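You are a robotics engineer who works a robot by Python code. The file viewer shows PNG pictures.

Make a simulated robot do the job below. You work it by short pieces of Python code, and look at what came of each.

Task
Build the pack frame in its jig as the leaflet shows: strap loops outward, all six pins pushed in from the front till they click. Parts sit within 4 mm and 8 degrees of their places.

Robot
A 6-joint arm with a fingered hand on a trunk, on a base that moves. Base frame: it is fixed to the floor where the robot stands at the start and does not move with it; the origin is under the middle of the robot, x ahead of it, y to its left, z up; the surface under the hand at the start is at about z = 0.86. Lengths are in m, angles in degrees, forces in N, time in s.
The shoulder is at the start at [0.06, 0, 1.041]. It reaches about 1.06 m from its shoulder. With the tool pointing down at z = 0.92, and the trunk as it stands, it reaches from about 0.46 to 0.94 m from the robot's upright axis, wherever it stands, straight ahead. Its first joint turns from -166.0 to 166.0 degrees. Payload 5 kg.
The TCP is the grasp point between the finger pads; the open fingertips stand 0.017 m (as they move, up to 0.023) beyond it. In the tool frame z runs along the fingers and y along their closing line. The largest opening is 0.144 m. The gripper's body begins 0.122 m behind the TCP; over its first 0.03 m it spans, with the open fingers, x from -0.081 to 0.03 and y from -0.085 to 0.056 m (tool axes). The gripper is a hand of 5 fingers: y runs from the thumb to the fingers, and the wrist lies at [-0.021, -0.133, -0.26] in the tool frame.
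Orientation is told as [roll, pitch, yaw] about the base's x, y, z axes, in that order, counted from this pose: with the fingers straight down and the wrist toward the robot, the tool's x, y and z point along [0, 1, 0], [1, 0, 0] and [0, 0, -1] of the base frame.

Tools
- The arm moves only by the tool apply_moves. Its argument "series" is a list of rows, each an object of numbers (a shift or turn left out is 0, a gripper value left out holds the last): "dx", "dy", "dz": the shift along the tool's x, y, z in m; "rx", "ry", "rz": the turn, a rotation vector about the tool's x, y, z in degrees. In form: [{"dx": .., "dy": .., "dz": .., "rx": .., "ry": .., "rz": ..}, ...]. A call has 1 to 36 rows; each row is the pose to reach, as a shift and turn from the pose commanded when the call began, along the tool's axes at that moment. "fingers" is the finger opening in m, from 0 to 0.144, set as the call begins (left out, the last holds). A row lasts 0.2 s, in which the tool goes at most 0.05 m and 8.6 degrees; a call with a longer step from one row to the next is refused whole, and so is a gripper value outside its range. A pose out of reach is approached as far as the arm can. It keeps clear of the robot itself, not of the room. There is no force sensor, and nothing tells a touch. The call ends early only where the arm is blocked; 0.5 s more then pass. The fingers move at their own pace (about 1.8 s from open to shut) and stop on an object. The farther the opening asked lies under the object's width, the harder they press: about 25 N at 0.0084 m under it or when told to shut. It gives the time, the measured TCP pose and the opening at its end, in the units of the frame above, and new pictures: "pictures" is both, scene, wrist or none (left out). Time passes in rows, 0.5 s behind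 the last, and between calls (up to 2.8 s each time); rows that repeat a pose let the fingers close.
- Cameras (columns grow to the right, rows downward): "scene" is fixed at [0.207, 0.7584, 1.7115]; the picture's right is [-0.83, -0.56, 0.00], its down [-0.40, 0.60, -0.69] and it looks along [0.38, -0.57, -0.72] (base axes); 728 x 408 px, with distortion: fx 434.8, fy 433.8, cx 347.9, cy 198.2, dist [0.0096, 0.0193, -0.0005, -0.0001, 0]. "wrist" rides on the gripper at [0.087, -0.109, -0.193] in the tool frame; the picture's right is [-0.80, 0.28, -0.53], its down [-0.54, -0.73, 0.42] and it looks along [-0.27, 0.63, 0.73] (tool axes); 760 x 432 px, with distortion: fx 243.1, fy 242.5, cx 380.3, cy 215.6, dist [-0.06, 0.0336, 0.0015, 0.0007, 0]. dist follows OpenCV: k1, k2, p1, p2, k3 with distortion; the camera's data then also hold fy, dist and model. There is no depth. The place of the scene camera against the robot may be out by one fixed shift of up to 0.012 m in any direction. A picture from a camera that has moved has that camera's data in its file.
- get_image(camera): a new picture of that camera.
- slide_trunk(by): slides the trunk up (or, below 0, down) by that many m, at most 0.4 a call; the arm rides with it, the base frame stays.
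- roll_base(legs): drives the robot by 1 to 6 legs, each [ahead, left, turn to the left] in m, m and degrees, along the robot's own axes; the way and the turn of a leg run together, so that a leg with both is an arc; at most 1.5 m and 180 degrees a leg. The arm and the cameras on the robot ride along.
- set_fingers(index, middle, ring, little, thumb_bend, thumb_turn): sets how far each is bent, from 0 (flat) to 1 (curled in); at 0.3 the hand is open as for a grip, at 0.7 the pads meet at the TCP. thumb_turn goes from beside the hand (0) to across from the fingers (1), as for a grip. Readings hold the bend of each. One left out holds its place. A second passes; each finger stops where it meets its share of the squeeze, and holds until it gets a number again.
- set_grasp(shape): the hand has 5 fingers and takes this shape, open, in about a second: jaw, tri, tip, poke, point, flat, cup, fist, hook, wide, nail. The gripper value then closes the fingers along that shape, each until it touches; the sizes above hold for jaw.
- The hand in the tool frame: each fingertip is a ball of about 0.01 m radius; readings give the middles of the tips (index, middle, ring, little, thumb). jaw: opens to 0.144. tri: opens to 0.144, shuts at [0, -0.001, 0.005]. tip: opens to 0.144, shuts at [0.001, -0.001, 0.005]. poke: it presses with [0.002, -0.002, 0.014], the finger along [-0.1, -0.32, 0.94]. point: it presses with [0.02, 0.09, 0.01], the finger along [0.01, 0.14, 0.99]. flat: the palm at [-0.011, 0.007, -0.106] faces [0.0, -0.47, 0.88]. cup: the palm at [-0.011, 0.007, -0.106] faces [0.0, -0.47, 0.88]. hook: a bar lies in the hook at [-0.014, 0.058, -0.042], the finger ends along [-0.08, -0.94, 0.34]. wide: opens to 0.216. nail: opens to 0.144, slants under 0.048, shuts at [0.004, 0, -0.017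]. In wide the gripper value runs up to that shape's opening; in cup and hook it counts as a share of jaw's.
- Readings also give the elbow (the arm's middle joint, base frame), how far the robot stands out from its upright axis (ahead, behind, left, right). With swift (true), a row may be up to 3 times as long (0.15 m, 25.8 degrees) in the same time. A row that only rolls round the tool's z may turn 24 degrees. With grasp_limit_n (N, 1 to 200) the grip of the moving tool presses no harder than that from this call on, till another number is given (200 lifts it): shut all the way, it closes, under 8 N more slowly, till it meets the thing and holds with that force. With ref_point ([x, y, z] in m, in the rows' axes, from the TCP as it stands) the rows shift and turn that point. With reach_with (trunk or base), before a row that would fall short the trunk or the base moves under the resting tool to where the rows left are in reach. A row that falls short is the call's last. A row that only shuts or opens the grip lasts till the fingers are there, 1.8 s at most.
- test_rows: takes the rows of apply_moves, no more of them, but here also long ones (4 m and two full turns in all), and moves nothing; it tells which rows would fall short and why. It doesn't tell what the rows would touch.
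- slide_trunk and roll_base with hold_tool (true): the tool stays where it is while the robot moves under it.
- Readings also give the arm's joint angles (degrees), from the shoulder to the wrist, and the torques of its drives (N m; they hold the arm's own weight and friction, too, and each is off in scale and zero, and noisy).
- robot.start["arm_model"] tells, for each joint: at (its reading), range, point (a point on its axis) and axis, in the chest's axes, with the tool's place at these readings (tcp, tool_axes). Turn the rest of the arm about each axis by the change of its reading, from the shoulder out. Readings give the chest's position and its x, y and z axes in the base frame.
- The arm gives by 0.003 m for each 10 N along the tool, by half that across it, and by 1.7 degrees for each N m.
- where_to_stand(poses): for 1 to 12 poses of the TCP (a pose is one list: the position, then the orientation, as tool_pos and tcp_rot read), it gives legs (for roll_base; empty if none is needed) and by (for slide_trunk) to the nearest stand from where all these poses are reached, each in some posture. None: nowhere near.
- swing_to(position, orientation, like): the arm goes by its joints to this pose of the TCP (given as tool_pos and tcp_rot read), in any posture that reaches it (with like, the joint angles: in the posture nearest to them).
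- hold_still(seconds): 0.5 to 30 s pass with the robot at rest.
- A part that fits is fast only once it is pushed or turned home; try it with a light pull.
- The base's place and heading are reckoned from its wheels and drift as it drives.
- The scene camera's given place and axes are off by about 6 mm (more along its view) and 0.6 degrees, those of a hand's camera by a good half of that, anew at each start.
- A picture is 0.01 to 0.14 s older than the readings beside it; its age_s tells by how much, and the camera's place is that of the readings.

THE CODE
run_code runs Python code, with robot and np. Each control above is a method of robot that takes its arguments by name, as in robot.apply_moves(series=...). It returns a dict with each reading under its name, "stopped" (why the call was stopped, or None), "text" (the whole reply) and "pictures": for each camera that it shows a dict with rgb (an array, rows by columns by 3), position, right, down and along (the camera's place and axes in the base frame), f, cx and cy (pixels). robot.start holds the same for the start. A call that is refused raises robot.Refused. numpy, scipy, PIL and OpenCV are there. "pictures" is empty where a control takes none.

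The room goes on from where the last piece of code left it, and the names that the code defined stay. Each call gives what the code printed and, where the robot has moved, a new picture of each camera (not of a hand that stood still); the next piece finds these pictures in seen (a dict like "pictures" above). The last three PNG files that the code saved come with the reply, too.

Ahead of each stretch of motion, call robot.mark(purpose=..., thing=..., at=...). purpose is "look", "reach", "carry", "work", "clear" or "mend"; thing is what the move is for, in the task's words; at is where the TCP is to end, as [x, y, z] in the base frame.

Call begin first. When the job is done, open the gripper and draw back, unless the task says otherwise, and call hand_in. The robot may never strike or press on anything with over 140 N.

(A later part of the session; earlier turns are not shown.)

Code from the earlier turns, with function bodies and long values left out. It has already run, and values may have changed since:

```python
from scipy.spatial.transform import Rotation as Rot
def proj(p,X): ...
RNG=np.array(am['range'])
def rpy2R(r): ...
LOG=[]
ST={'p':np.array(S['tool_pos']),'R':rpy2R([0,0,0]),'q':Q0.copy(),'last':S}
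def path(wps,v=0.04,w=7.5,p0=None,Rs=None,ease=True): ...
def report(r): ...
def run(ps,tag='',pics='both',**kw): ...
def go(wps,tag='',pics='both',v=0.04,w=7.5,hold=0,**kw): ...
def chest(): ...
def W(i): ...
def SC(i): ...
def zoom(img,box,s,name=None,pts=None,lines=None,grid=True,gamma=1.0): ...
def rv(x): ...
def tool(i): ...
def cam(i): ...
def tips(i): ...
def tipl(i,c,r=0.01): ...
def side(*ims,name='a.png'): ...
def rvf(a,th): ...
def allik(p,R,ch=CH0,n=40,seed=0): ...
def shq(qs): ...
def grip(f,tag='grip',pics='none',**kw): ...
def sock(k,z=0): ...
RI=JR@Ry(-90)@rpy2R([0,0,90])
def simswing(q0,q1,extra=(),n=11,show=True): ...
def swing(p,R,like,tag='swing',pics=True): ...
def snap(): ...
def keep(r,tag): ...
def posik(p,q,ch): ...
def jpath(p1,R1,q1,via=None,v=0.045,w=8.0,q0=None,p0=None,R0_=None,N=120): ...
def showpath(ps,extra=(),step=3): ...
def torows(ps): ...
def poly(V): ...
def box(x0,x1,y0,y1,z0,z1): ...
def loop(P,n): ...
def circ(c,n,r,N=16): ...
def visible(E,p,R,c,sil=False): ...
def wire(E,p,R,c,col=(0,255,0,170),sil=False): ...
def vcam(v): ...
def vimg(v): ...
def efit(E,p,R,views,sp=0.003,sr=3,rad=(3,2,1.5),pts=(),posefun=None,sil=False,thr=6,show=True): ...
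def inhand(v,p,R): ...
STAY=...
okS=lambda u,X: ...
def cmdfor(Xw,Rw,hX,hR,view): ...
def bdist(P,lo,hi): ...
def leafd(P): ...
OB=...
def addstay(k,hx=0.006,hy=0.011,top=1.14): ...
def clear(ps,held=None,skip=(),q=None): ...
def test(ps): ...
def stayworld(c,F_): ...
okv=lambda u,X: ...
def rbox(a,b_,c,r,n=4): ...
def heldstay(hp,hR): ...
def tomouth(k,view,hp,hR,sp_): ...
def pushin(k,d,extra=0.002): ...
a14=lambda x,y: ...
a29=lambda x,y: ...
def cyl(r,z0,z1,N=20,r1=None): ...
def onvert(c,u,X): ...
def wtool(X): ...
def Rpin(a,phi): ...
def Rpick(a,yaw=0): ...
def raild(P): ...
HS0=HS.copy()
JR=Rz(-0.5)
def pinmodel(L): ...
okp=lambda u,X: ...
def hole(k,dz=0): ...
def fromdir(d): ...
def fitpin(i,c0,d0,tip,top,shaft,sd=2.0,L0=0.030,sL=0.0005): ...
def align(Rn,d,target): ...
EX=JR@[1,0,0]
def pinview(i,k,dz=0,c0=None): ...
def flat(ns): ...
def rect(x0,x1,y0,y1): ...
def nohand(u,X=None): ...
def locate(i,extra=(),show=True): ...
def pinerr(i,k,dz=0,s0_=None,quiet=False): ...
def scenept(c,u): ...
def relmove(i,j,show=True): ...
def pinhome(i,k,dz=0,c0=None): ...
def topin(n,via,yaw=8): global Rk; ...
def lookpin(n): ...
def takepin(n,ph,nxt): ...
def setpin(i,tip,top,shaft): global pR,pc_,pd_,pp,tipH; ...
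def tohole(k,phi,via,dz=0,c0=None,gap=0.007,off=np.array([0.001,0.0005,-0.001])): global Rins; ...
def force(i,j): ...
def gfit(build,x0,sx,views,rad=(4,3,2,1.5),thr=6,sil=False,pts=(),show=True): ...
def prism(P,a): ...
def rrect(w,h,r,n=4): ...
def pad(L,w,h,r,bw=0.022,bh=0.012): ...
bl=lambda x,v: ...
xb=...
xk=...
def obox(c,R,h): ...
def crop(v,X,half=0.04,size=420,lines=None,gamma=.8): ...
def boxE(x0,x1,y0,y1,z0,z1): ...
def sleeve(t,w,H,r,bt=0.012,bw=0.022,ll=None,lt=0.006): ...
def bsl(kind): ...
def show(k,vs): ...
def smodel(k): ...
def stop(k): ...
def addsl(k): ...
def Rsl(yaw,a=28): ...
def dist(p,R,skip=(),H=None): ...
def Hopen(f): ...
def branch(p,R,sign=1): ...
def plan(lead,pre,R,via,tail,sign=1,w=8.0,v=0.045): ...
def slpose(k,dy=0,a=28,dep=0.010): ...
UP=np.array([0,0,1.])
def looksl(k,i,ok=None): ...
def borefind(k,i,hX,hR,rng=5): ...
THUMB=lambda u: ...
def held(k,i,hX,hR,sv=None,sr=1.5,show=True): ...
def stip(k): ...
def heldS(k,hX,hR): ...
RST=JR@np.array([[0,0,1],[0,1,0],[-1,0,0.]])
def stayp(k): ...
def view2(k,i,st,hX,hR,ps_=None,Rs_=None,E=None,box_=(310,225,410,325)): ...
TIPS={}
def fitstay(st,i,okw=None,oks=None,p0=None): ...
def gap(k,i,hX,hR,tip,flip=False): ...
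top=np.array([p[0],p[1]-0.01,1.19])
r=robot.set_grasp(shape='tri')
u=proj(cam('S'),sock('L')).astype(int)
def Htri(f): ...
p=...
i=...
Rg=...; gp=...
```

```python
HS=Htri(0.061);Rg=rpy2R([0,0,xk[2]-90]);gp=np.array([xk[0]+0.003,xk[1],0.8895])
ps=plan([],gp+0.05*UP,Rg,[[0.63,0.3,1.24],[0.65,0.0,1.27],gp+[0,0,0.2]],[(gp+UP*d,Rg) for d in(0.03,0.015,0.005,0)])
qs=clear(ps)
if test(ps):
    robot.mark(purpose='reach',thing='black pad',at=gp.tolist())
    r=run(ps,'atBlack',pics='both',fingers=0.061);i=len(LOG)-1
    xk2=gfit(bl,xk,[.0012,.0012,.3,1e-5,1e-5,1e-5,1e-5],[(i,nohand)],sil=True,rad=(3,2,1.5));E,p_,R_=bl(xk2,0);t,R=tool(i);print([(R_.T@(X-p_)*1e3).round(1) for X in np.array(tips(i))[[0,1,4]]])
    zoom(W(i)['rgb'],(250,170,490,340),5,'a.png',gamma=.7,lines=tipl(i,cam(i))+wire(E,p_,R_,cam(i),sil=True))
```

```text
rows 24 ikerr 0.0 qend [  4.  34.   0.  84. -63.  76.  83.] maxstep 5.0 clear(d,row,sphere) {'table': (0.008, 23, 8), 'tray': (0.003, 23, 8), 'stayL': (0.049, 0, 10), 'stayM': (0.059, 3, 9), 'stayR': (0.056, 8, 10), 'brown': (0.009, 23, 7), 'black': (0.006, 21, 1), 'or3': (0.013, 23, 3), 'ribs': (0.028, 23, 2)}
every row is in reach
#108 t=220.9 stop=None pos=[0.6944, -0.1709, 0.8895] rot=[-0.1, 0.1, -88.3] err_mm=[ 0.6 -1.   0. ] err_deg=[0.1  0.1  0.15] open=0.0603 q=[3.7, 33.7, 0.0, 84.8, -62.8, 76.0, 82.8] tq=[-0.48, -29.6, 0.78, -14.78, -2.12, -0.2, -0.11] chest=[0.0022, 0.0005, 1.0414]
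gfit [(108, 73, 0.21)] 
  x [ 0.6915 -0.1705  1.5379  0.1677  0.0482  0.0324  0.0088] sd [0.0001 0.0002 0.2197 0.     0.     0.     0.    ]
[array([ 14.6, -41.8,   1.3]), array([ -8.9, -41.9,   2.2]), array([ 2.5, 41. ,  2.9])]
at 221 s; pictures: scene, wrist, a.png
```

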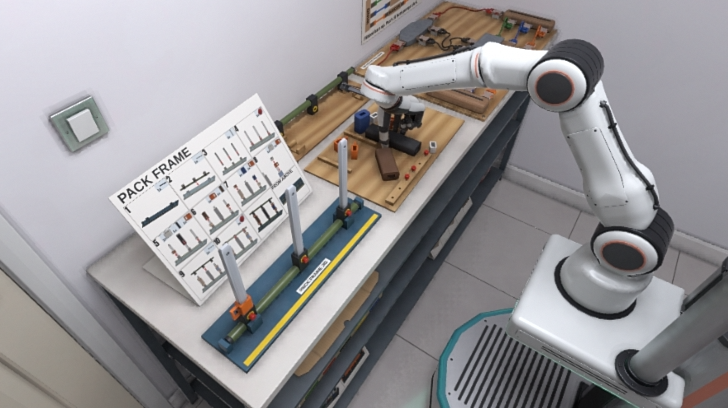

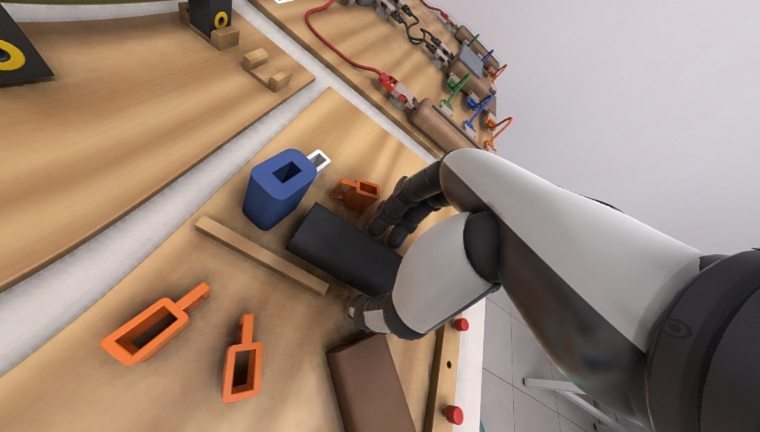

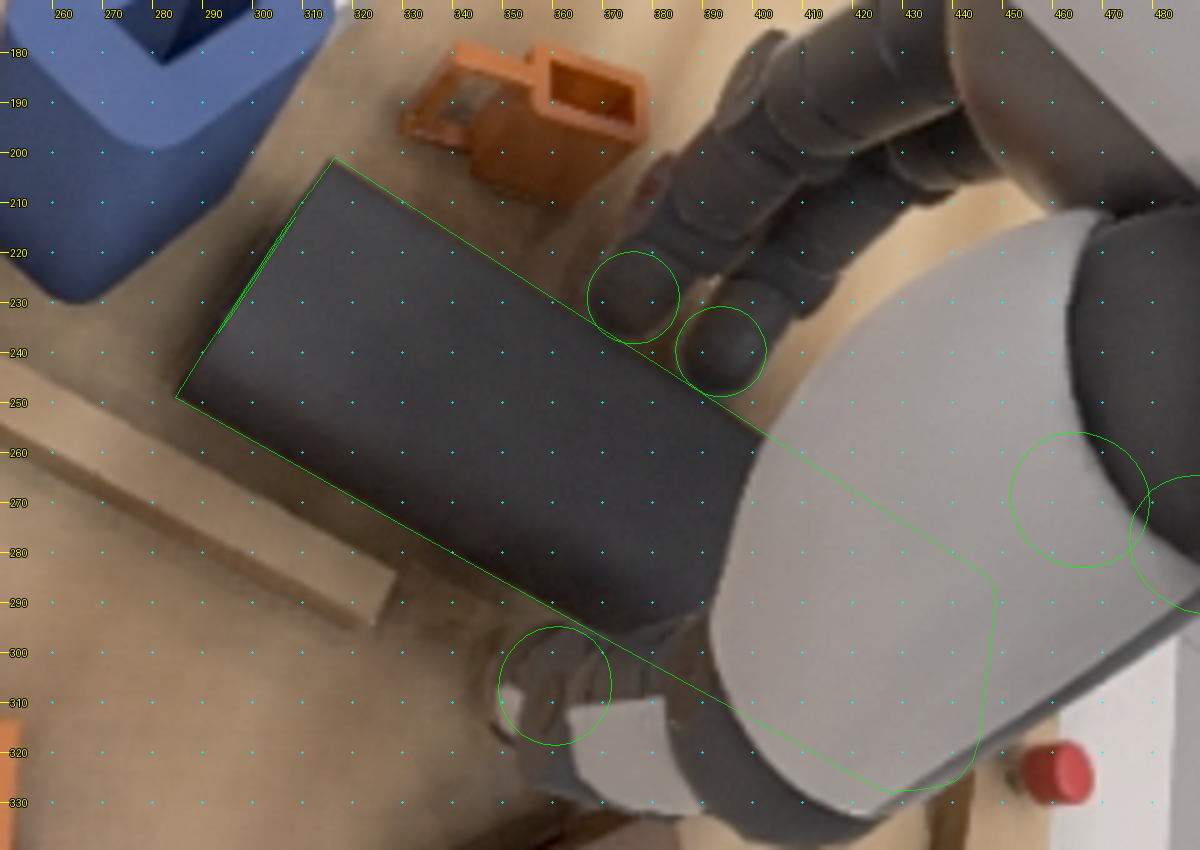

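```python
t,R=tool(108);E,p_,R_=bl(xk2,0);hX0,hR0=R.T@(p_-t),R.T@R_;PADK=pad(0.168,0.0482,0.0324,0.0088,0.021,0.011)
r=run([(ST['p'],ST['R'])]*4,'gripBlack',pics='none',fingers=0.0,grasp_limit_n=18);print(r['fingertips'])
if 0.04<r['opening']<0.052:
    robot.mark(purpose='carry',thing='black pad',at=(stip('M')+[0,0,0.09]).tolist())
    p=ST['p'].copy();r=go([(p+[0,0,0.012],None,0.008),(p+[-0.004,0,0.06],None,0.025)],'liftBlack',pics='both');i=len(LOG)-1;print(r['fingertips'])
    hX,hR=efit(PADK,hX0,hR0,[(i,nohand),(f'S{i}',None)],sp=0.001,sr=1.5,posefun=inhand,sil=True);print(hX,hX0)
    t,R=tool(i);u=proj(cam('S'),t).astype(int)
    side(zoom(W(i)['rgb'],(250,170,450,340),5,gamma=.7,lines=tipl(i,cam(i))+wire(PADK,t+R@hX,R@hR,cam(i),sil=True)),zoom(SC(i)['rgb'],(u[0]-45,u[1]-40,u[0]+45,u[1]+40),9,gamma=.8,lines=wire(PADK,t+R@hX,R@hR,cam('S'),sil=True)))
```

```text
#109 t=222.8 stop=None pos=[0.6944, -0.171, 0.8894] rot=[-0.1, 0.1, -88.3] err_mm=[ 0.6 -1.1 -0.1] err_deg=[0.1  0.1  0.15] open=0.0428 q=[3.7, 33.7, 0.0, 84.8, -62.8, 76.0, 82.8] tq=[-0.52, -29.67, 0.46, -14.61, -2.04, -0.36, -0.08] chest=[0.0022, 0.0005, 1.0414]
[[0.0125, 0.0311, 0.0057], [-0.0132, 0.0306, 0.0042], [-0.0353, -0.0093, -0.0878], [-0.0514, -0.0087, -0.0953], [0.0, -0.0333, 0.004]]
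#110 t=224.3 stop=None pos=[0.6875, -0.1708, 0.9502] rot=[0.0, 0.1, -88.3] err_mm=[-2.3 -0.9  0.7] err_deg=[0.1  0.   0.15] open=0.0427 q=[3.8, 29.4, 0.0, 82.7, -63.2, 82.0, 76.1] tq=[-0.65, -28.9, 0.56, -15.53, -2.26, -0.5, -0.06] chest=[0.0022, 0.0005, 1.0413]
[[0.0125, 0.0311, 0.0057], [-0.0132, 0.0306, 0.0042], [-0.0349, -0.0074, -0.0936], [-0.0523, -0.0065, -0.0998], [0.0, -0.0333, 0.004]]
efit [(110, 54, 0.13), ('S110', 42, 0.18)] d [0.8 0.7 0.9] [ 0.52 -0.72  0.55] sd [0.21 0.39 0.52] [1.34 0.53 0.39] []
[-0.0022 -0.0004  0.0085] [-0.003  -0.0011  0.0077]
at 224 s; pictures: scene, wrist, a.png
```

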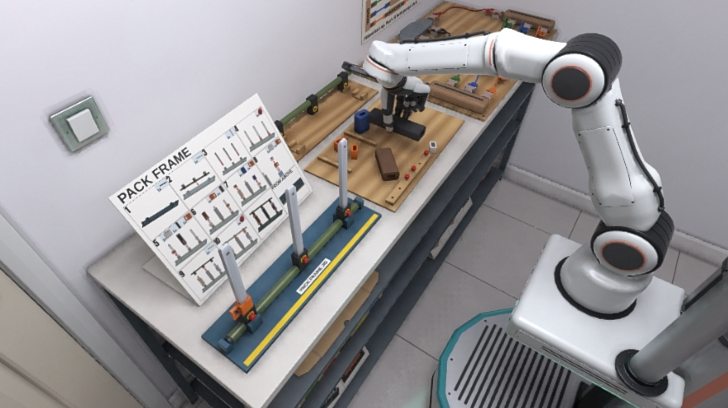

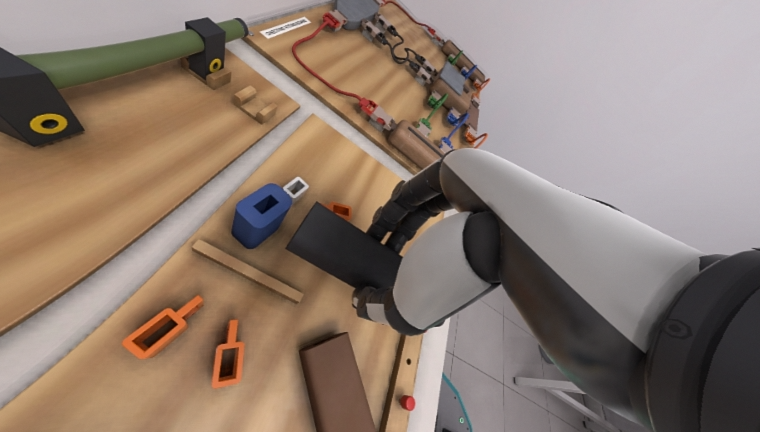

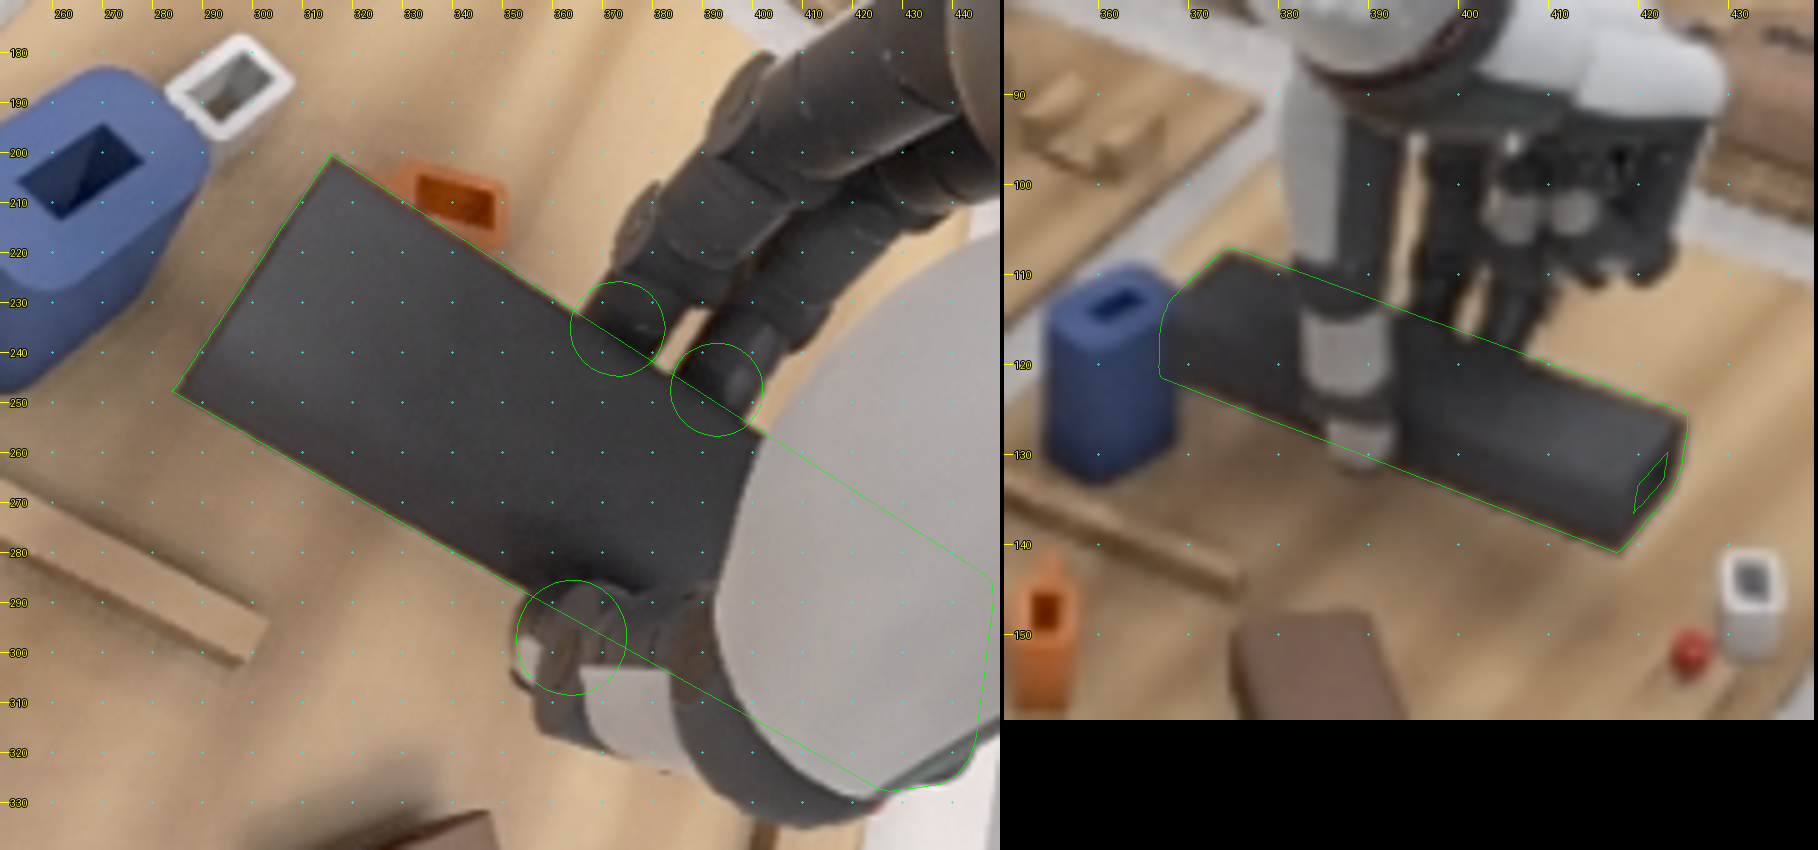

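```python
del OB['black'];HS=Htri(0.044)
RPW=JR@np.array([[0,0,-1],[0,-1,0],[-1,0,0.]]).T
print(RPW)
def heldP(L,hX,hR): return [[*(hX+hR@[x,y,0]),0.018] for x in np.linspace(-L/2+0.014,L/2-0.014,5) for y in(-0.008,0.008)]
Rw=RPW@hR.T;end=stip('M')+[0,0,0.006]-Rw@(hX+hR@[0.084,0,0])+[0.001,0.0005,0];p=ST['p']
ps=plan([],end+0.02*UP,Rw,[p+[0,0,0.2],[0.64,0.0,1.31],[0.63,0.3,1.31]],[(end+UP*d,Rw) for d in(0.008,0.002,0)],sign=-1)
qs=clear(ps,heldP(0.168,hX,hR));test(ps);print(qs[::3].round())
```

```text
[[ 0.     -0.0087 -1.    ]
 [ 0.     -1.      0.0087]
 [-1.      0.      0.    ]]
rows 29 ikerr 0.0 qend [-35.  -9.   0. 125.   2. -29. -78.] maxstep 8.0 clear(d,row,sphere) {'blue': (0.027, 0, 37), 'stayM': (0.001, 28, 37), 'brown': (0.055, 0, 10), 'pins': (0.053, 0, 30)}
every row is in reach
[[  4.  27.   0.  84. -62.  80.  73.]
 [  5.  14.   0.  90. -54.  66.  54.]
 [  3.   2.   0.  96. -47.  54.  37.]
 [ -1.  -7.   0. 102. -40.  43.  20.]
 [ -6. -14.   0. 107. -34.  32.   4.]
 [-13. -18.   0. 111. -27.  20. -12.]
 [-21. -19.   0. 115. -19.   8. -30.]
 [-28. -16.   0. 118. -11.  -7. -51.]
 [-34. -11.   0. 122.  -1. -23. -74.]
 [-35.  -9.   0. 124.   2. -29. -78.]]
at 224 s; pictures: scene, wrist
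```

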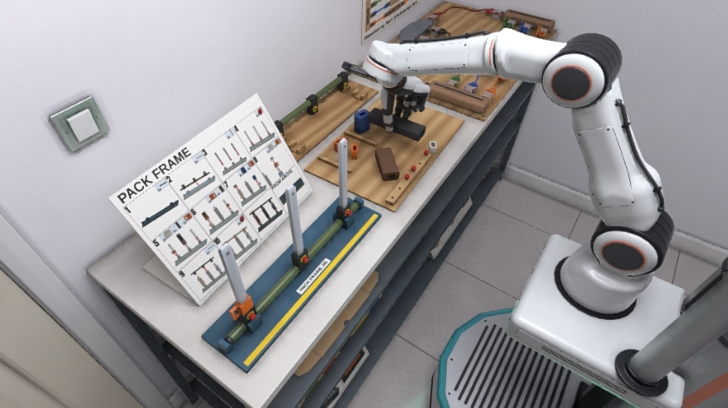

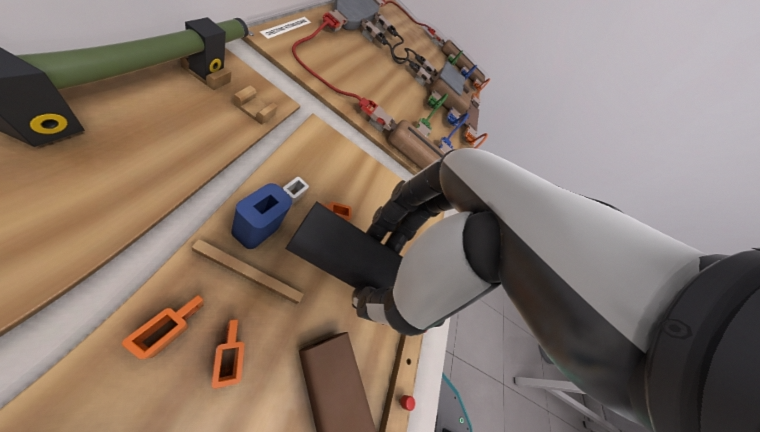

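```python
r=run(ps,'preBlack',pics='both');i=len(LOG)-1
def padview(E,i,hX,hR,st,ps_=None,Rs_=None,bw=(250,170,410,310)):
    t,R=tool(i);ps_=stayp(st) if ps_ is None else ps_;Rs_=RST if Rs_ is None else Rs_
    L=lambda c:wire(E,t+R@hX,R@hR,c,sil=True)+wire(STAY,ps_,Rs_,c,col=(255,0,255,170),sil=True)
    u=proj(cam('S'),stip(st)).astype(int)
    side(zoom(W(i)['rgb'],bw,6,gamma=.7,lines=L(cam(i))),zoom(SC(i)['rgb'],(u[0]-50,u[1]-95,u[0]+30,u[1]+25),7,gamma=.8,lines=L(cam('S'))))
padview(PADK,i,hX,hR,'M')
```

```text
#111 t=231.3 stop=None pos=[0.6254, 0.3432, 1.2291] rot=[-89.3, 0.8, 90.2] err_mm=[-1.8 -1.3  2.2] err_deg=[-0.12  0.13  0.23] open=0.042 q=[-34.3, -9.0, 0.0, 124.5, 0.2, -28.6, -76.6] tq=[-1.0, -16.33, 0.66, -18.5, 0.33, -3.05, -0.01] chest=[-0.0003, 0.0013, 1.0402]
at 231 s; pictures: scene, wrist, a.png
```

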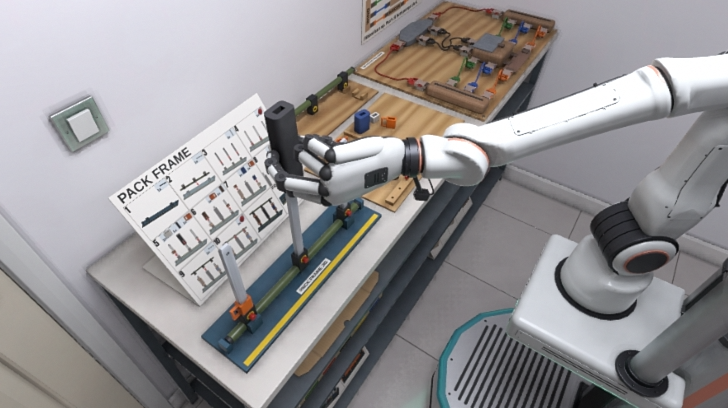

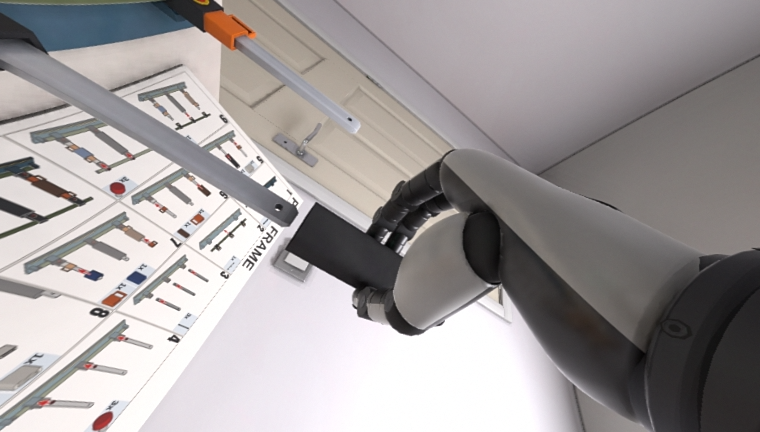

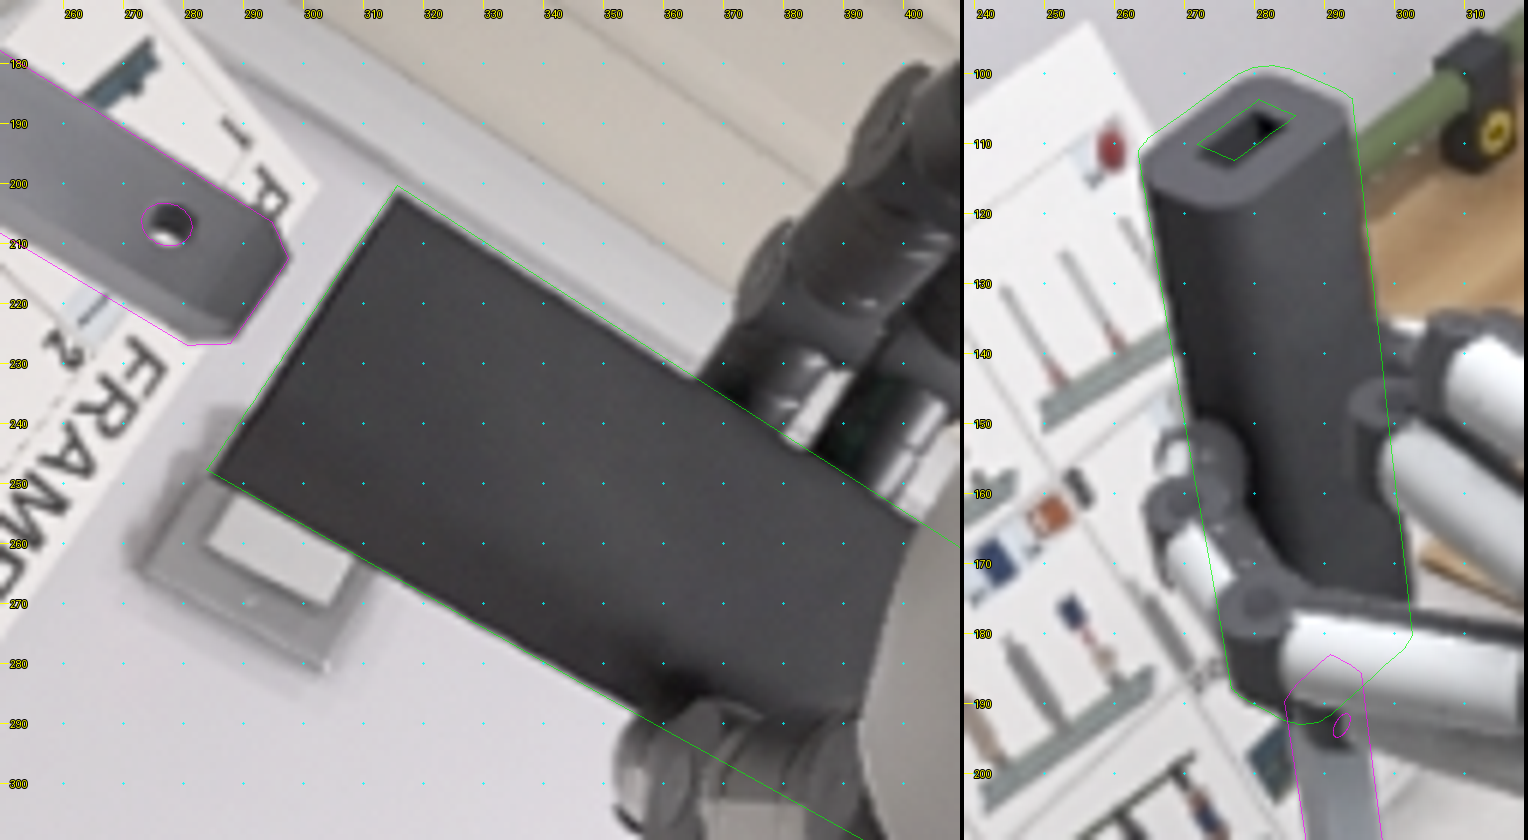

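```python
i=111
tip,sp_,sR_=fitstay('M',i,okw=lambda u,X:X[0]<0.06,oks=lambda u,X:X[0]<0.06 and u[1]>200)
hX,hR=efit(PADK,hX,hR,[(i,nohand),(f'S{i}',lambda u,X:u[1]<134 or (u[0]<276 and u[1]<147))],sp=0.0012,sr=1.0,rad=(2.5,1.5),posefun=inhand,sil=True)
def gapP(L,i,hX,hR,tip):
    t,R=tool(i);e=JR.T@(t+R@(hX+hR@[L/2,0,0])-tip);print('bore-tip mm',(e*1e3).round(1),'turn',np.degrees(Rot.from_matrix(R@hR@RPW.T).as_rotvec()).round(2));return e
e=gapP(0.168,i,hX,hR,tip);padview(PADK,i,hX,hR,'M',sp_,sR_);TIPS['M']=(tip,sp_,sR_)
```

```text
gfit [(111, 241, 0.23), ('S111', 29, 0.2)] 
  x [-0.0002  0.0009  0.0002] sd [0.0004 0.0002 0.0002]
efit [(111, 55, 0.1), ('S111', 40, 0.53)] d [-0.4  0.4 -0.3] [-0.06 -0.95 -0.62] sd [0.17 0.23 0.42] [0.94 0.35 0.27] []
bore-tip mm [ 0.2 -1.4  7.7] turn [-0.71 -0.87  0.31]
at 231 s; pictures: a.png
```

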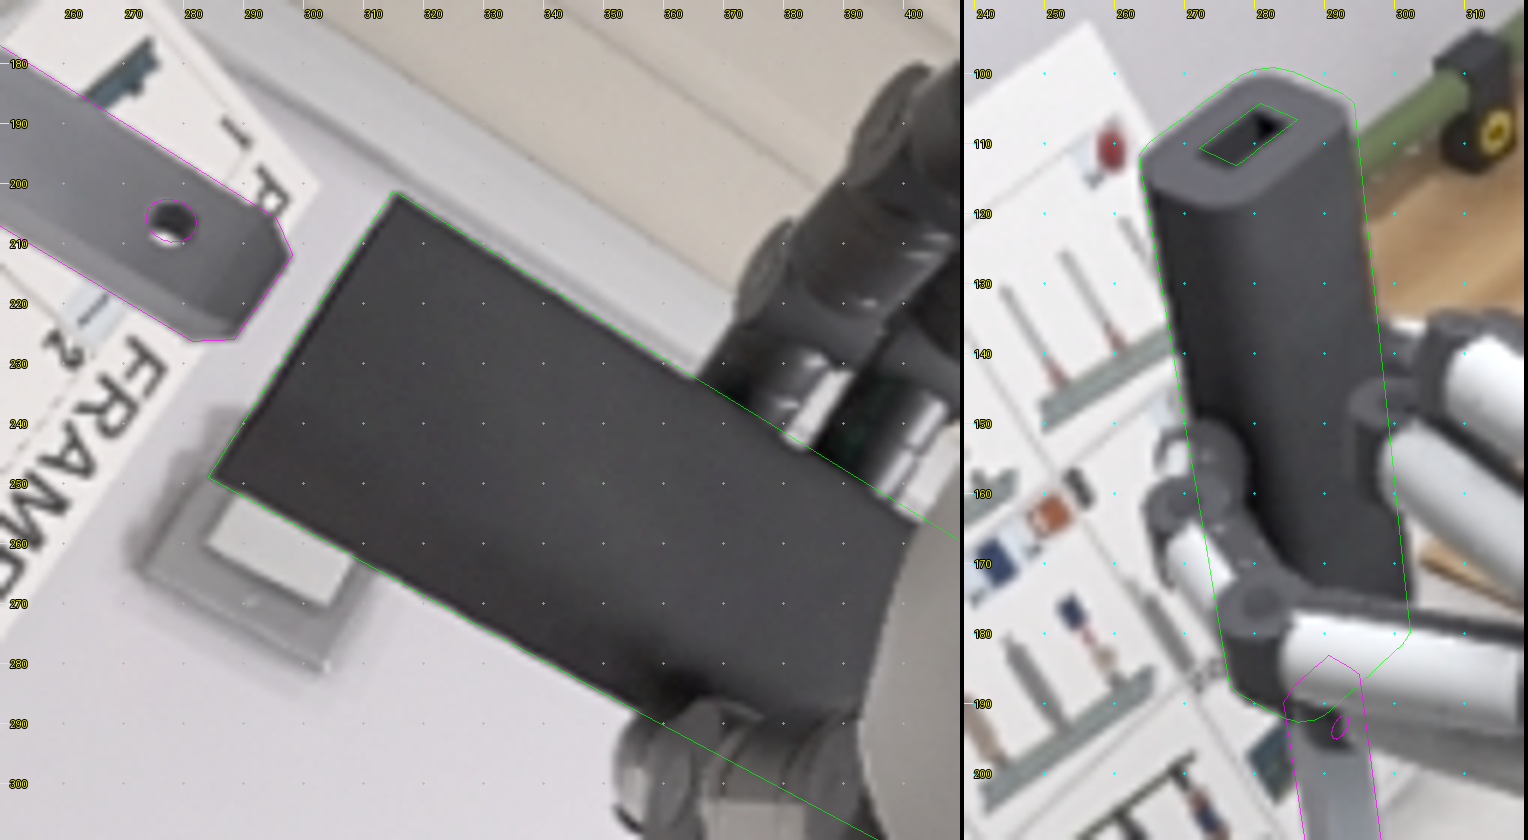

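```python
i0=i;p=ST['p'].copy();R0c=ST['R'].copy();dR=rv(np.radians([0.55,0.55,-0.2]));b_=R0c@(hX+hR@[0.084,0,0]);Rn=dR@R0c;pn=p+b_-dR@b_-JR@[e[0],e[1],0]
r=go([(pn+[0,0,-0.005],Rn,0.004),(pn+[0,0,-0.014],Rn,0.004),(pn+[0,0,-0.028],Rn,0.007)],'onBlack',pics='both');i=len(LOG)-1
print(force(i,i0));e=gapP(0.168,i,hX,hR,tip);padview(PADK,i,hX,hR,'M',sp_,sR_)
```

```text
#112 t=233.2 stop=None pos=[0.6276, 0.3459, 1.1995] rot=[-89.0, 0.3, 89.7] err_mm=[-0.2  0.8  0.5] err_deg=[-0.17 -0.12 -0.07] open=0.042 q=[-34.6, -6.8, 0.0, 126.5, 4.2, -33.5, -77.2] tq=[0.35, -17.07, 1.05, -18.14, 0.06, -3.35, 0.2] chest=[-0.0002, 0.0014, 1.0402]
(array([-0.5352, -1.3669,  1.0885]), array([-0.76, -0.18, -0.39, -0.85,  0.36,  0.08, -0.28]))
bore-tip mm [  1.7   0.8 -22.3] turn [-0.2  -0.48 -0.19]
at 233 s; pictures: scene, wrist, a.png
```

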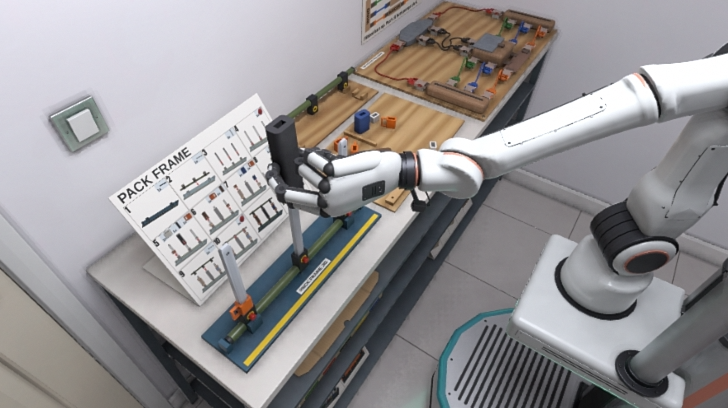

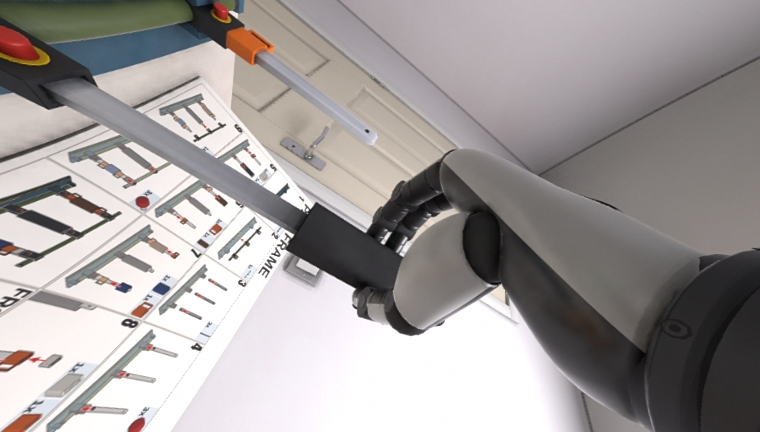

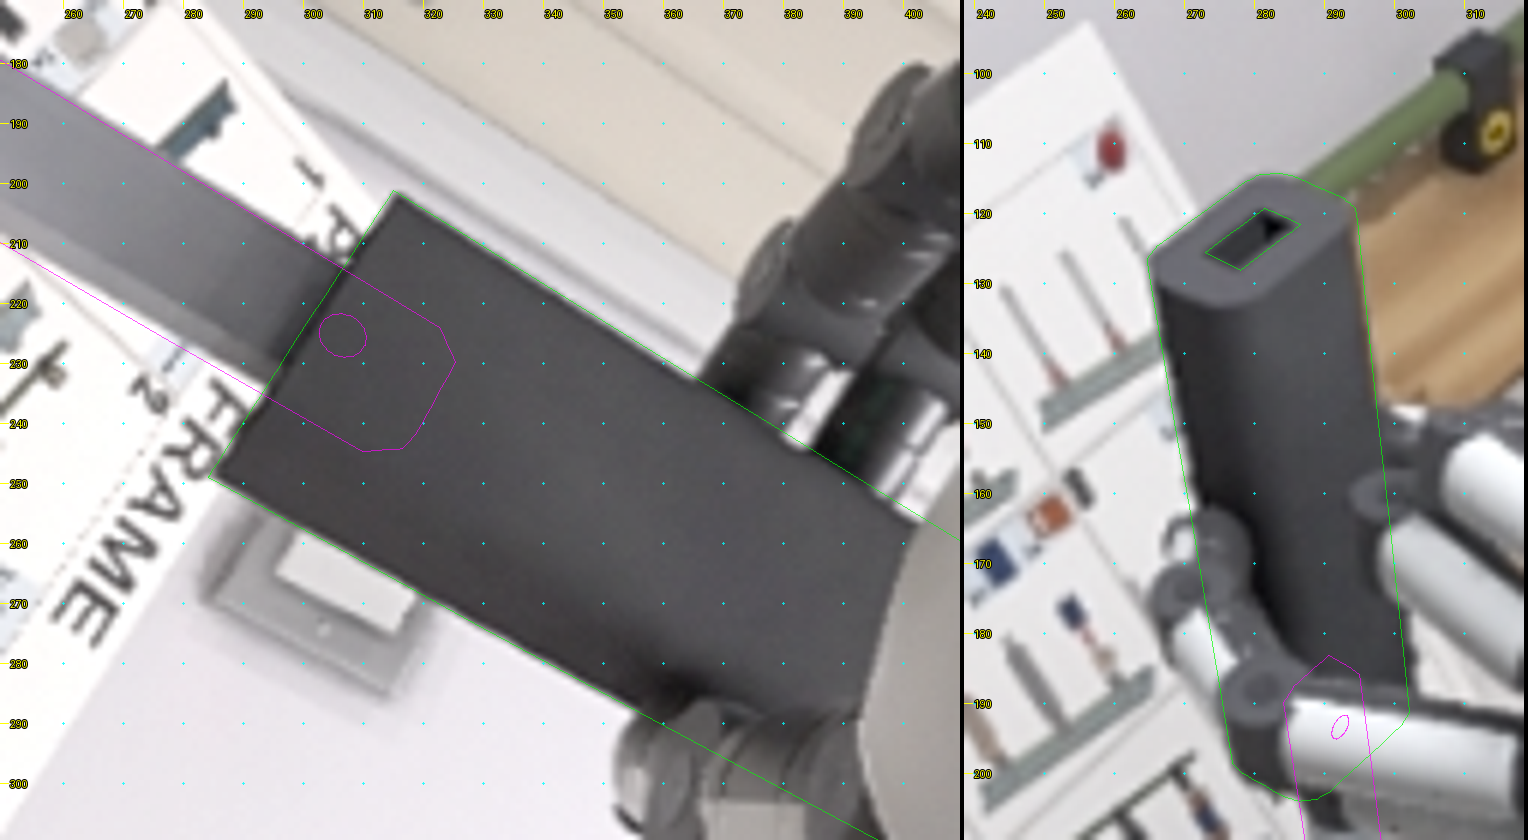

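```python
i0=i;p=ST['p'].copy();D=0.1823
ps=path([(p+[-0.0007,-0.0005,-0.03],None,0.018),(p+[-0.0007,-0.0008,-D+0.012],None,0.022),(p+[-0.0007,-0.0008,-D],None,0.006)]);clear(ps,skip=('stayM',))
if test(ps):
    r=run(ps,'downBlack',pics='both');i=len(LOG)-1
    print(force(i,i0));locate(i);e=gapP(0.168,i,hX,hR,sock('M')+[0,0,0.017]);padview(PADK,i,hX,hR,'M',sp_,sR_)
```

```text
rows 12 ikerr 0.0 qend [-34.  14.   0. 134.  16. -68. -69.] maxstep 4.0 clear(d,row,sphere) {}
every row is in reach
#113 t=235.8 stop=None pos=[0.6254, 0.3435, 1.0171] rot=[-89.1, 0.2, 89.8] err_mm=[-1.7 -0.8  0.4] err_deg=[-0.07 -0.22  0.03] open=0.042 q=[-34.4, 14.1, 0.0, 134.8, 16.0, -68.3, -69.4] tq=[1.05, -20.81, 1.19, -12.32, 0.36, -2.47, 0.02] chest=[0.0, 0.0017, 1.0402]
(array([-14.9481,  -9.7372,   0.6118]), array([-0.29,  3.74, -0.14,  0.21,  0.17, -0.49,  0.19]))
efit [(113, 96, 0.2)] d [-0.6  1.1  0.3] [-0.03 -0.1  -0.02] sd [0.68 0.36 0.25] [0.08 0.14 0.14] []
bore-tip mm [ 0.3 -1.   1.1] turn [-0.04 -0.54 -0.12]
at 236 s; pictures: scene, wrist, a.png
```

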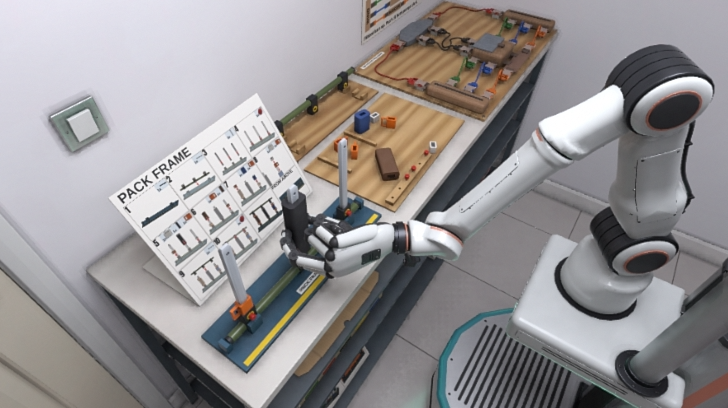

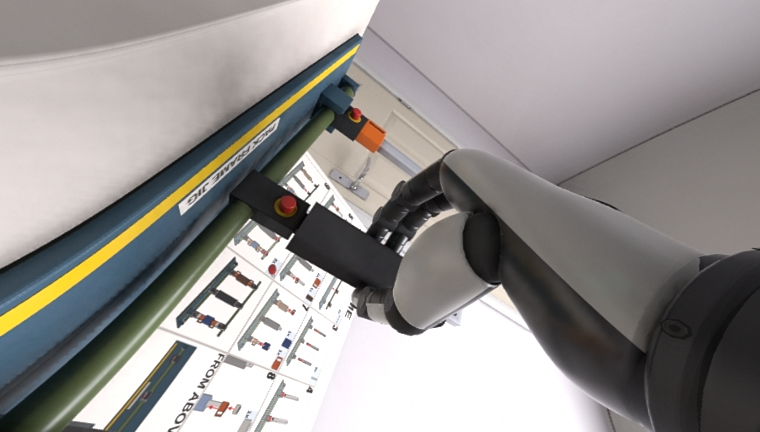

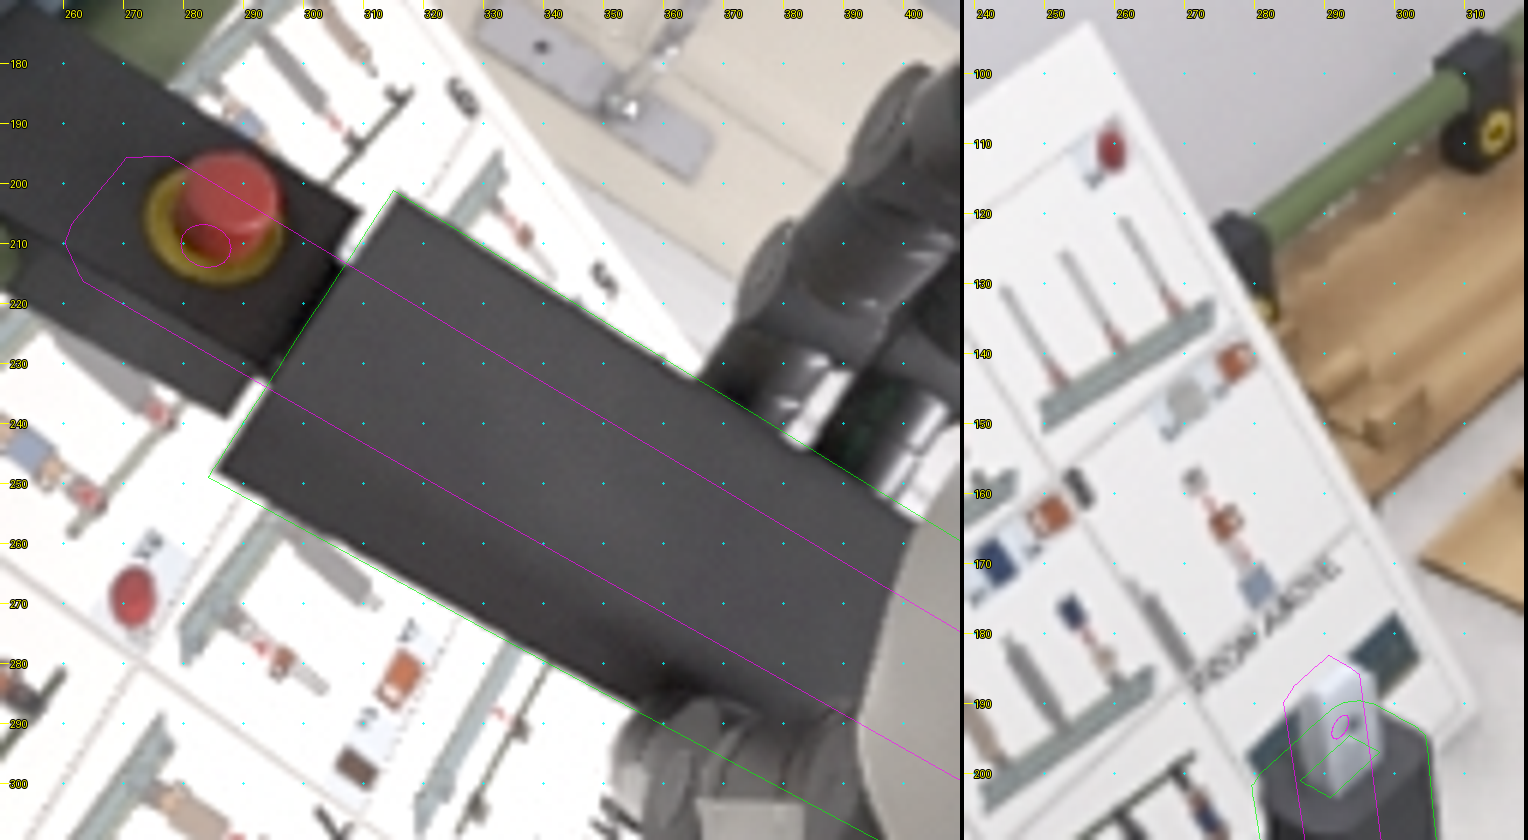

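```python
p=ST['p'].copy()
go([(p+[0.0008,0.0004,-0.0022],None,0.003)],'setBlack',pics='none')
p=ST['p'].copy();robot.mark(purpose='clear',thing='black pad',at=(p+[-0.06,0,0.02]).tolist())
grip(0.062,'relBlack')
r=go([(p+[-0.035,0,0.004],None,0.018),(p+[-0.06,-0.005,0.025],None,0.025)],'offBlack',pics='both');i=len(LOG)-1
r=robot.set_grasp(shape='tip');keep(r,'tip');report(r)
c=sock('M');OB['padM']=obox(c+[0,0,0.017+0.084],JR,[0.0165,0.0245,0.084]);c=sock('L');OB['stackL']=obox(c+[0,0.008,0.017+0.016],JR,[0.0095,0.023,0.016])
HS=Hopen(0.031);gp,Rg=slpose('wh1',dep=0.007)
ps=plan([],gp+0.045*UP,Rg,[[0.55,0.25,1.10],[0.55,-0.1,1.12],gp+[0,0,0.15]],[(gp+UP*d,Rg) for d in(0.027,0.013,0.004,0)])
qs=clear(ps);test(ps);print(qs[::3].round())
```

```text
#114 t=236.4 stop=None pos=[0.6273, 0.342, 1.0149] rot=[-89.1, 0.2, 89.7] err_mm=[-0.6 -2.7  0.4] err_deg=[-0.07 -0.22 -0.07] open=0.042 q=[-34.5, 14.5, 0.0, 134.5, 16.2, -68.4, -69.5] tq=[-0.22, -20.87, 0.46, -12.58, 0.23, -2.57, 0.13] chest=[0.0, 0.0016, 1.0402]
#115 t=238.1 stop=None pos=[0.6274, 0.3416, 1.0146] rot=[-89.0, 0.5, 89.6] err_mm=[-0.5 -3.1  0.1] err_deg=[-0.37 -0.12 -0.17] open=0.0617 q=[-34.5, 14.4, 0.0, 134.5, 16.0, -68.1, -69.6] tq=[-0.11, -21.23, 0.4, -13.24, 0.06, -3.0, 0.06] chest=[0.0, 0.0015, 1.0402]
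   tips [0.0116, 0.0409, 0.0061] [-0.0136, 0.0405, 0.0065] [0.0003, -0.043, 0.0042]
#116 t=239.6 stop=None pos=[0.5667, 0.3391, 1.0395] rot=[-89.0, 0.5, 89.6] err_mm=[-1.2 -0.6 -0. ] err_deg=[-0.37 -0.12 -0.17] open=0.0613 q=[-39.9, 4.3, 0.0, 142.9, 21.9, -66.1, -73.7] tq=[-0.42, -16.71, 0.45, -13.9, 0.03, -2.98, 0.04] chest=[-0.0002, 0.0015, 1.0401]
#117 t=240.5 stop=None pos=[0.5668, 0.3391, 1.0394] rot=[-88.9, 0.2, 89.7] err_mm=[-1.1 -0.6 -0.1] err_deg=[-0.07 -0.02 -0.08] open=0.1329 q=[-39.9, 4.4, 0.0, 142.9, 21.9, -66.2, -73.7] tq=[-0.21, -16.84, 0.61, -13.85, -0.09, -2.96, 0.03] chest=[-0.0003, 0.0015, 1.0402]
rows 24 ikerr 0.0141 qend [  41.   37.    0.   87.   23.   86. -104.] maxstep 11.0 clear(d,row,sphere) {'table': (0.007, 23, 6), 'tray': (0.001, 23, 6), 'stayM': (0.043, 0, 5), 'stayR': (0.045, 4, 5), 'wh1': (0.006, 23, 1), 'pins': (0.022, 21, 0), 'padM': (0.033, 0, 5)}
would fall short: row 3, 4, 5, 6, 7 (row 3: joint 3 at its end (1 is at the shoulder); short by 0.022 m and 3.0 degrees; another posture of the arm reaches the last pose; with reach_with the robot looks for a place from which the rows are in reach)
[[ -39.   -0.    0.  144.   21.  -59.  -75.]
 [ -29.  -21.    0.  147.   21.  -30.  -80.]
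 [ -12.  -29.    0.  145.   21.   -5.  -84.]
 [   7.  -23.    0.  134.   21.   19.  -89.]
 [  23.   -8.    0.  118.   21.   43.  -93.]
 [  34.   11.    0.  102.   21.   65.  -97.]
 [  40.   30.    0.   87.   20.   87. -101.]
 [  41.   36.    0.   86.   22.   87. -103.]]
at 241 s; pictures: scene, wrist
```

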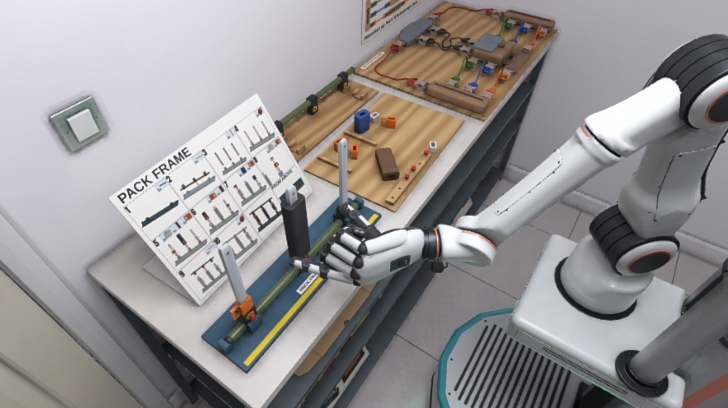

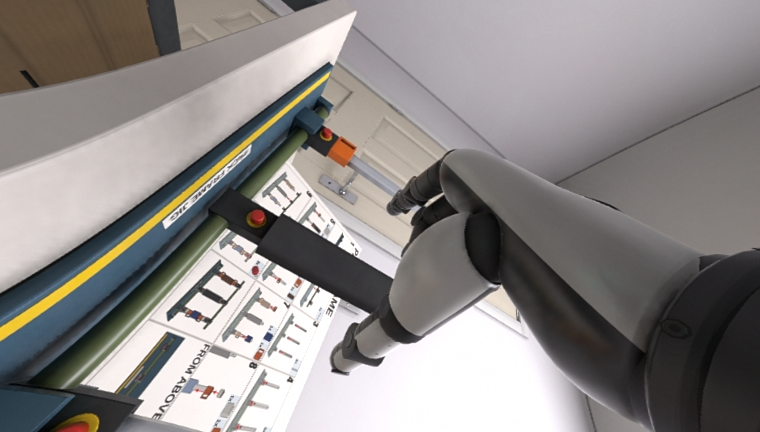

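```python
for via in ([[0.565,0.34,1.24],[0.68,0.1,1.27],gp+[0.04,0,0.25]],[[0.56,0.35,1.22],[0.66,0.2,1.26],[0.64,-0.1,1.2],gp+[0,0,0.15]],[[0.55,0.36,1.15],[0.58,0.3,1.2],[0.62,-0.0,1.2],gp+[0,0,0.15]]):
    ps=plan([],gp+0.045*UP,Rg,via,[(gp+UP*d,Rg) for d in(0.027,0.013,0.004,0)])
    qs=clear(ps);print(qs[:,3].max())
```

```text
rows 25 ikerr 0.0 qend [  41.   37.    0.   87.   23.   86. -104.] maxstep 10.0 clear(d,row,sphere) {'table': (0.007, 24, 6), 'tray': (0.001, 24, 6), 'stayM': (0.028, 2, 5), 'stayR': (0.045, 5, 6), 'wh1': (0.006, 24, 1), 'pins': (0.022, 22, 0), 'padM': (0.026, 1, 5)}
142.13384335424774
rows 25 ikerr 0.0 qend [  41.   37.    0.   87.   23.   86. -104.] maxstep 10.0 clear(d,row,sphere) {'table': (0.007, 24, 6), 'tray': (0.001, 24, 6), 'stayM': (0.028, 2, 5), 'stayR': (0.046, 5, 6), 'wh1': (0.006, 24, 1), 'pins': (0.022, 22, 0), 'padM': (0.027, 1, 5)}
142.1201869456996
rows 24 ikerr 0.0 qend [  41.   37.    0.   87.   23.   86. -104.] maxstep 15.0 clear(d,row,sphere) {'table': (0.007, 23, 6), 'tray': (0.001, 23, 6), 'stayM': (0.04, 2, 5), 'stayR': (0.019, 6, 5), 'wh1': (0.006, 23, 1), 'pins': (0.022, 21, 0), 'padM': (0.033, 0, 5)}
141.99314945734935
at 241 s; pictures: none, as the robot has not moved
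```

```python
ps=plan([],gp+0.045*UP,Rg,[[0.555,0.34,1.25],[0.68,0.1,1.28],gp+[0.04,0,0.25]],[(gp+UP*d,Rg) for d in(0.027,0.013,0.004,0)])
HS=Hopen(0.13);clear(ps[:7]);HS=Hopen(0.031);qs=clear(ps)
dmin=min(min([v[0] for v in dist(p_,R_,(),Hopen(0.13)).values()]+[30]) for p_,R_ in ps[:7]);print(dmin)
if test(ps) and dmin>=20:
    robot.mark(purpose='reach',thing='white spacer',at=gp.tolist())
    r=run(ps,'atW1',pics='both',fingers=0.031);po,Ro=looksl('wh1',len(LOG)-1)
```

```text
rows 7 ikerr 0.0 qend [-20. -24.   0. 129.  21.  -4. -85.] maxstep 10.0 clear(d,row,sphere) {'stayM': (0.037, 2, 5), 'stayR': (0.045, 3, 6), 'padM': (0.041, 1, 5)}
rows 25 ikerr 0.0 qend [  41.   37.    0.   87.   23.   86. -104.] maxstep 10.0 clear(d,row,sphere) {'table': (0.007, 24, 6), 'tray': (0.001, 24, 6), 'stayM': (0.033, 2, 5), 'stayR': (0.052, 5, 6), 'wh1': (0.006, 24, 1), 'pins': (0.022, 22, 0), 'padM': (0.029, 1, 5)}
30
every row is in reach
#118 t=249.5 stop=None pos=[0.577, -0.2144, 0.888] rot=[28.0, -0.5, 25.0] err_mm=[-1.5 -1.3  2. ] err_deg=[ 0.02 -0.09 -0.03] open=0.0315 q=[41.3, 36.1, 0.0, 87.8, 23.3, 85.4, -103.9] tq=[-0.25, -29.95, 0.65, -13.86, 2.11, 1.82, -0.18] chest=[0.0014, -0.0007, 1.0403]
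efit [(118, 39, 0.26)] d [-0.3  0.7  0.7] [ 0.09 -0.11  0.01] sd [0.48 0.36 0.99] [0.68 0.68 0.63] []
pinch in sleeve frame mm [-1.4 -0.2 -5.9]
at 249 s; pictures: scene, wrist, a.png
```

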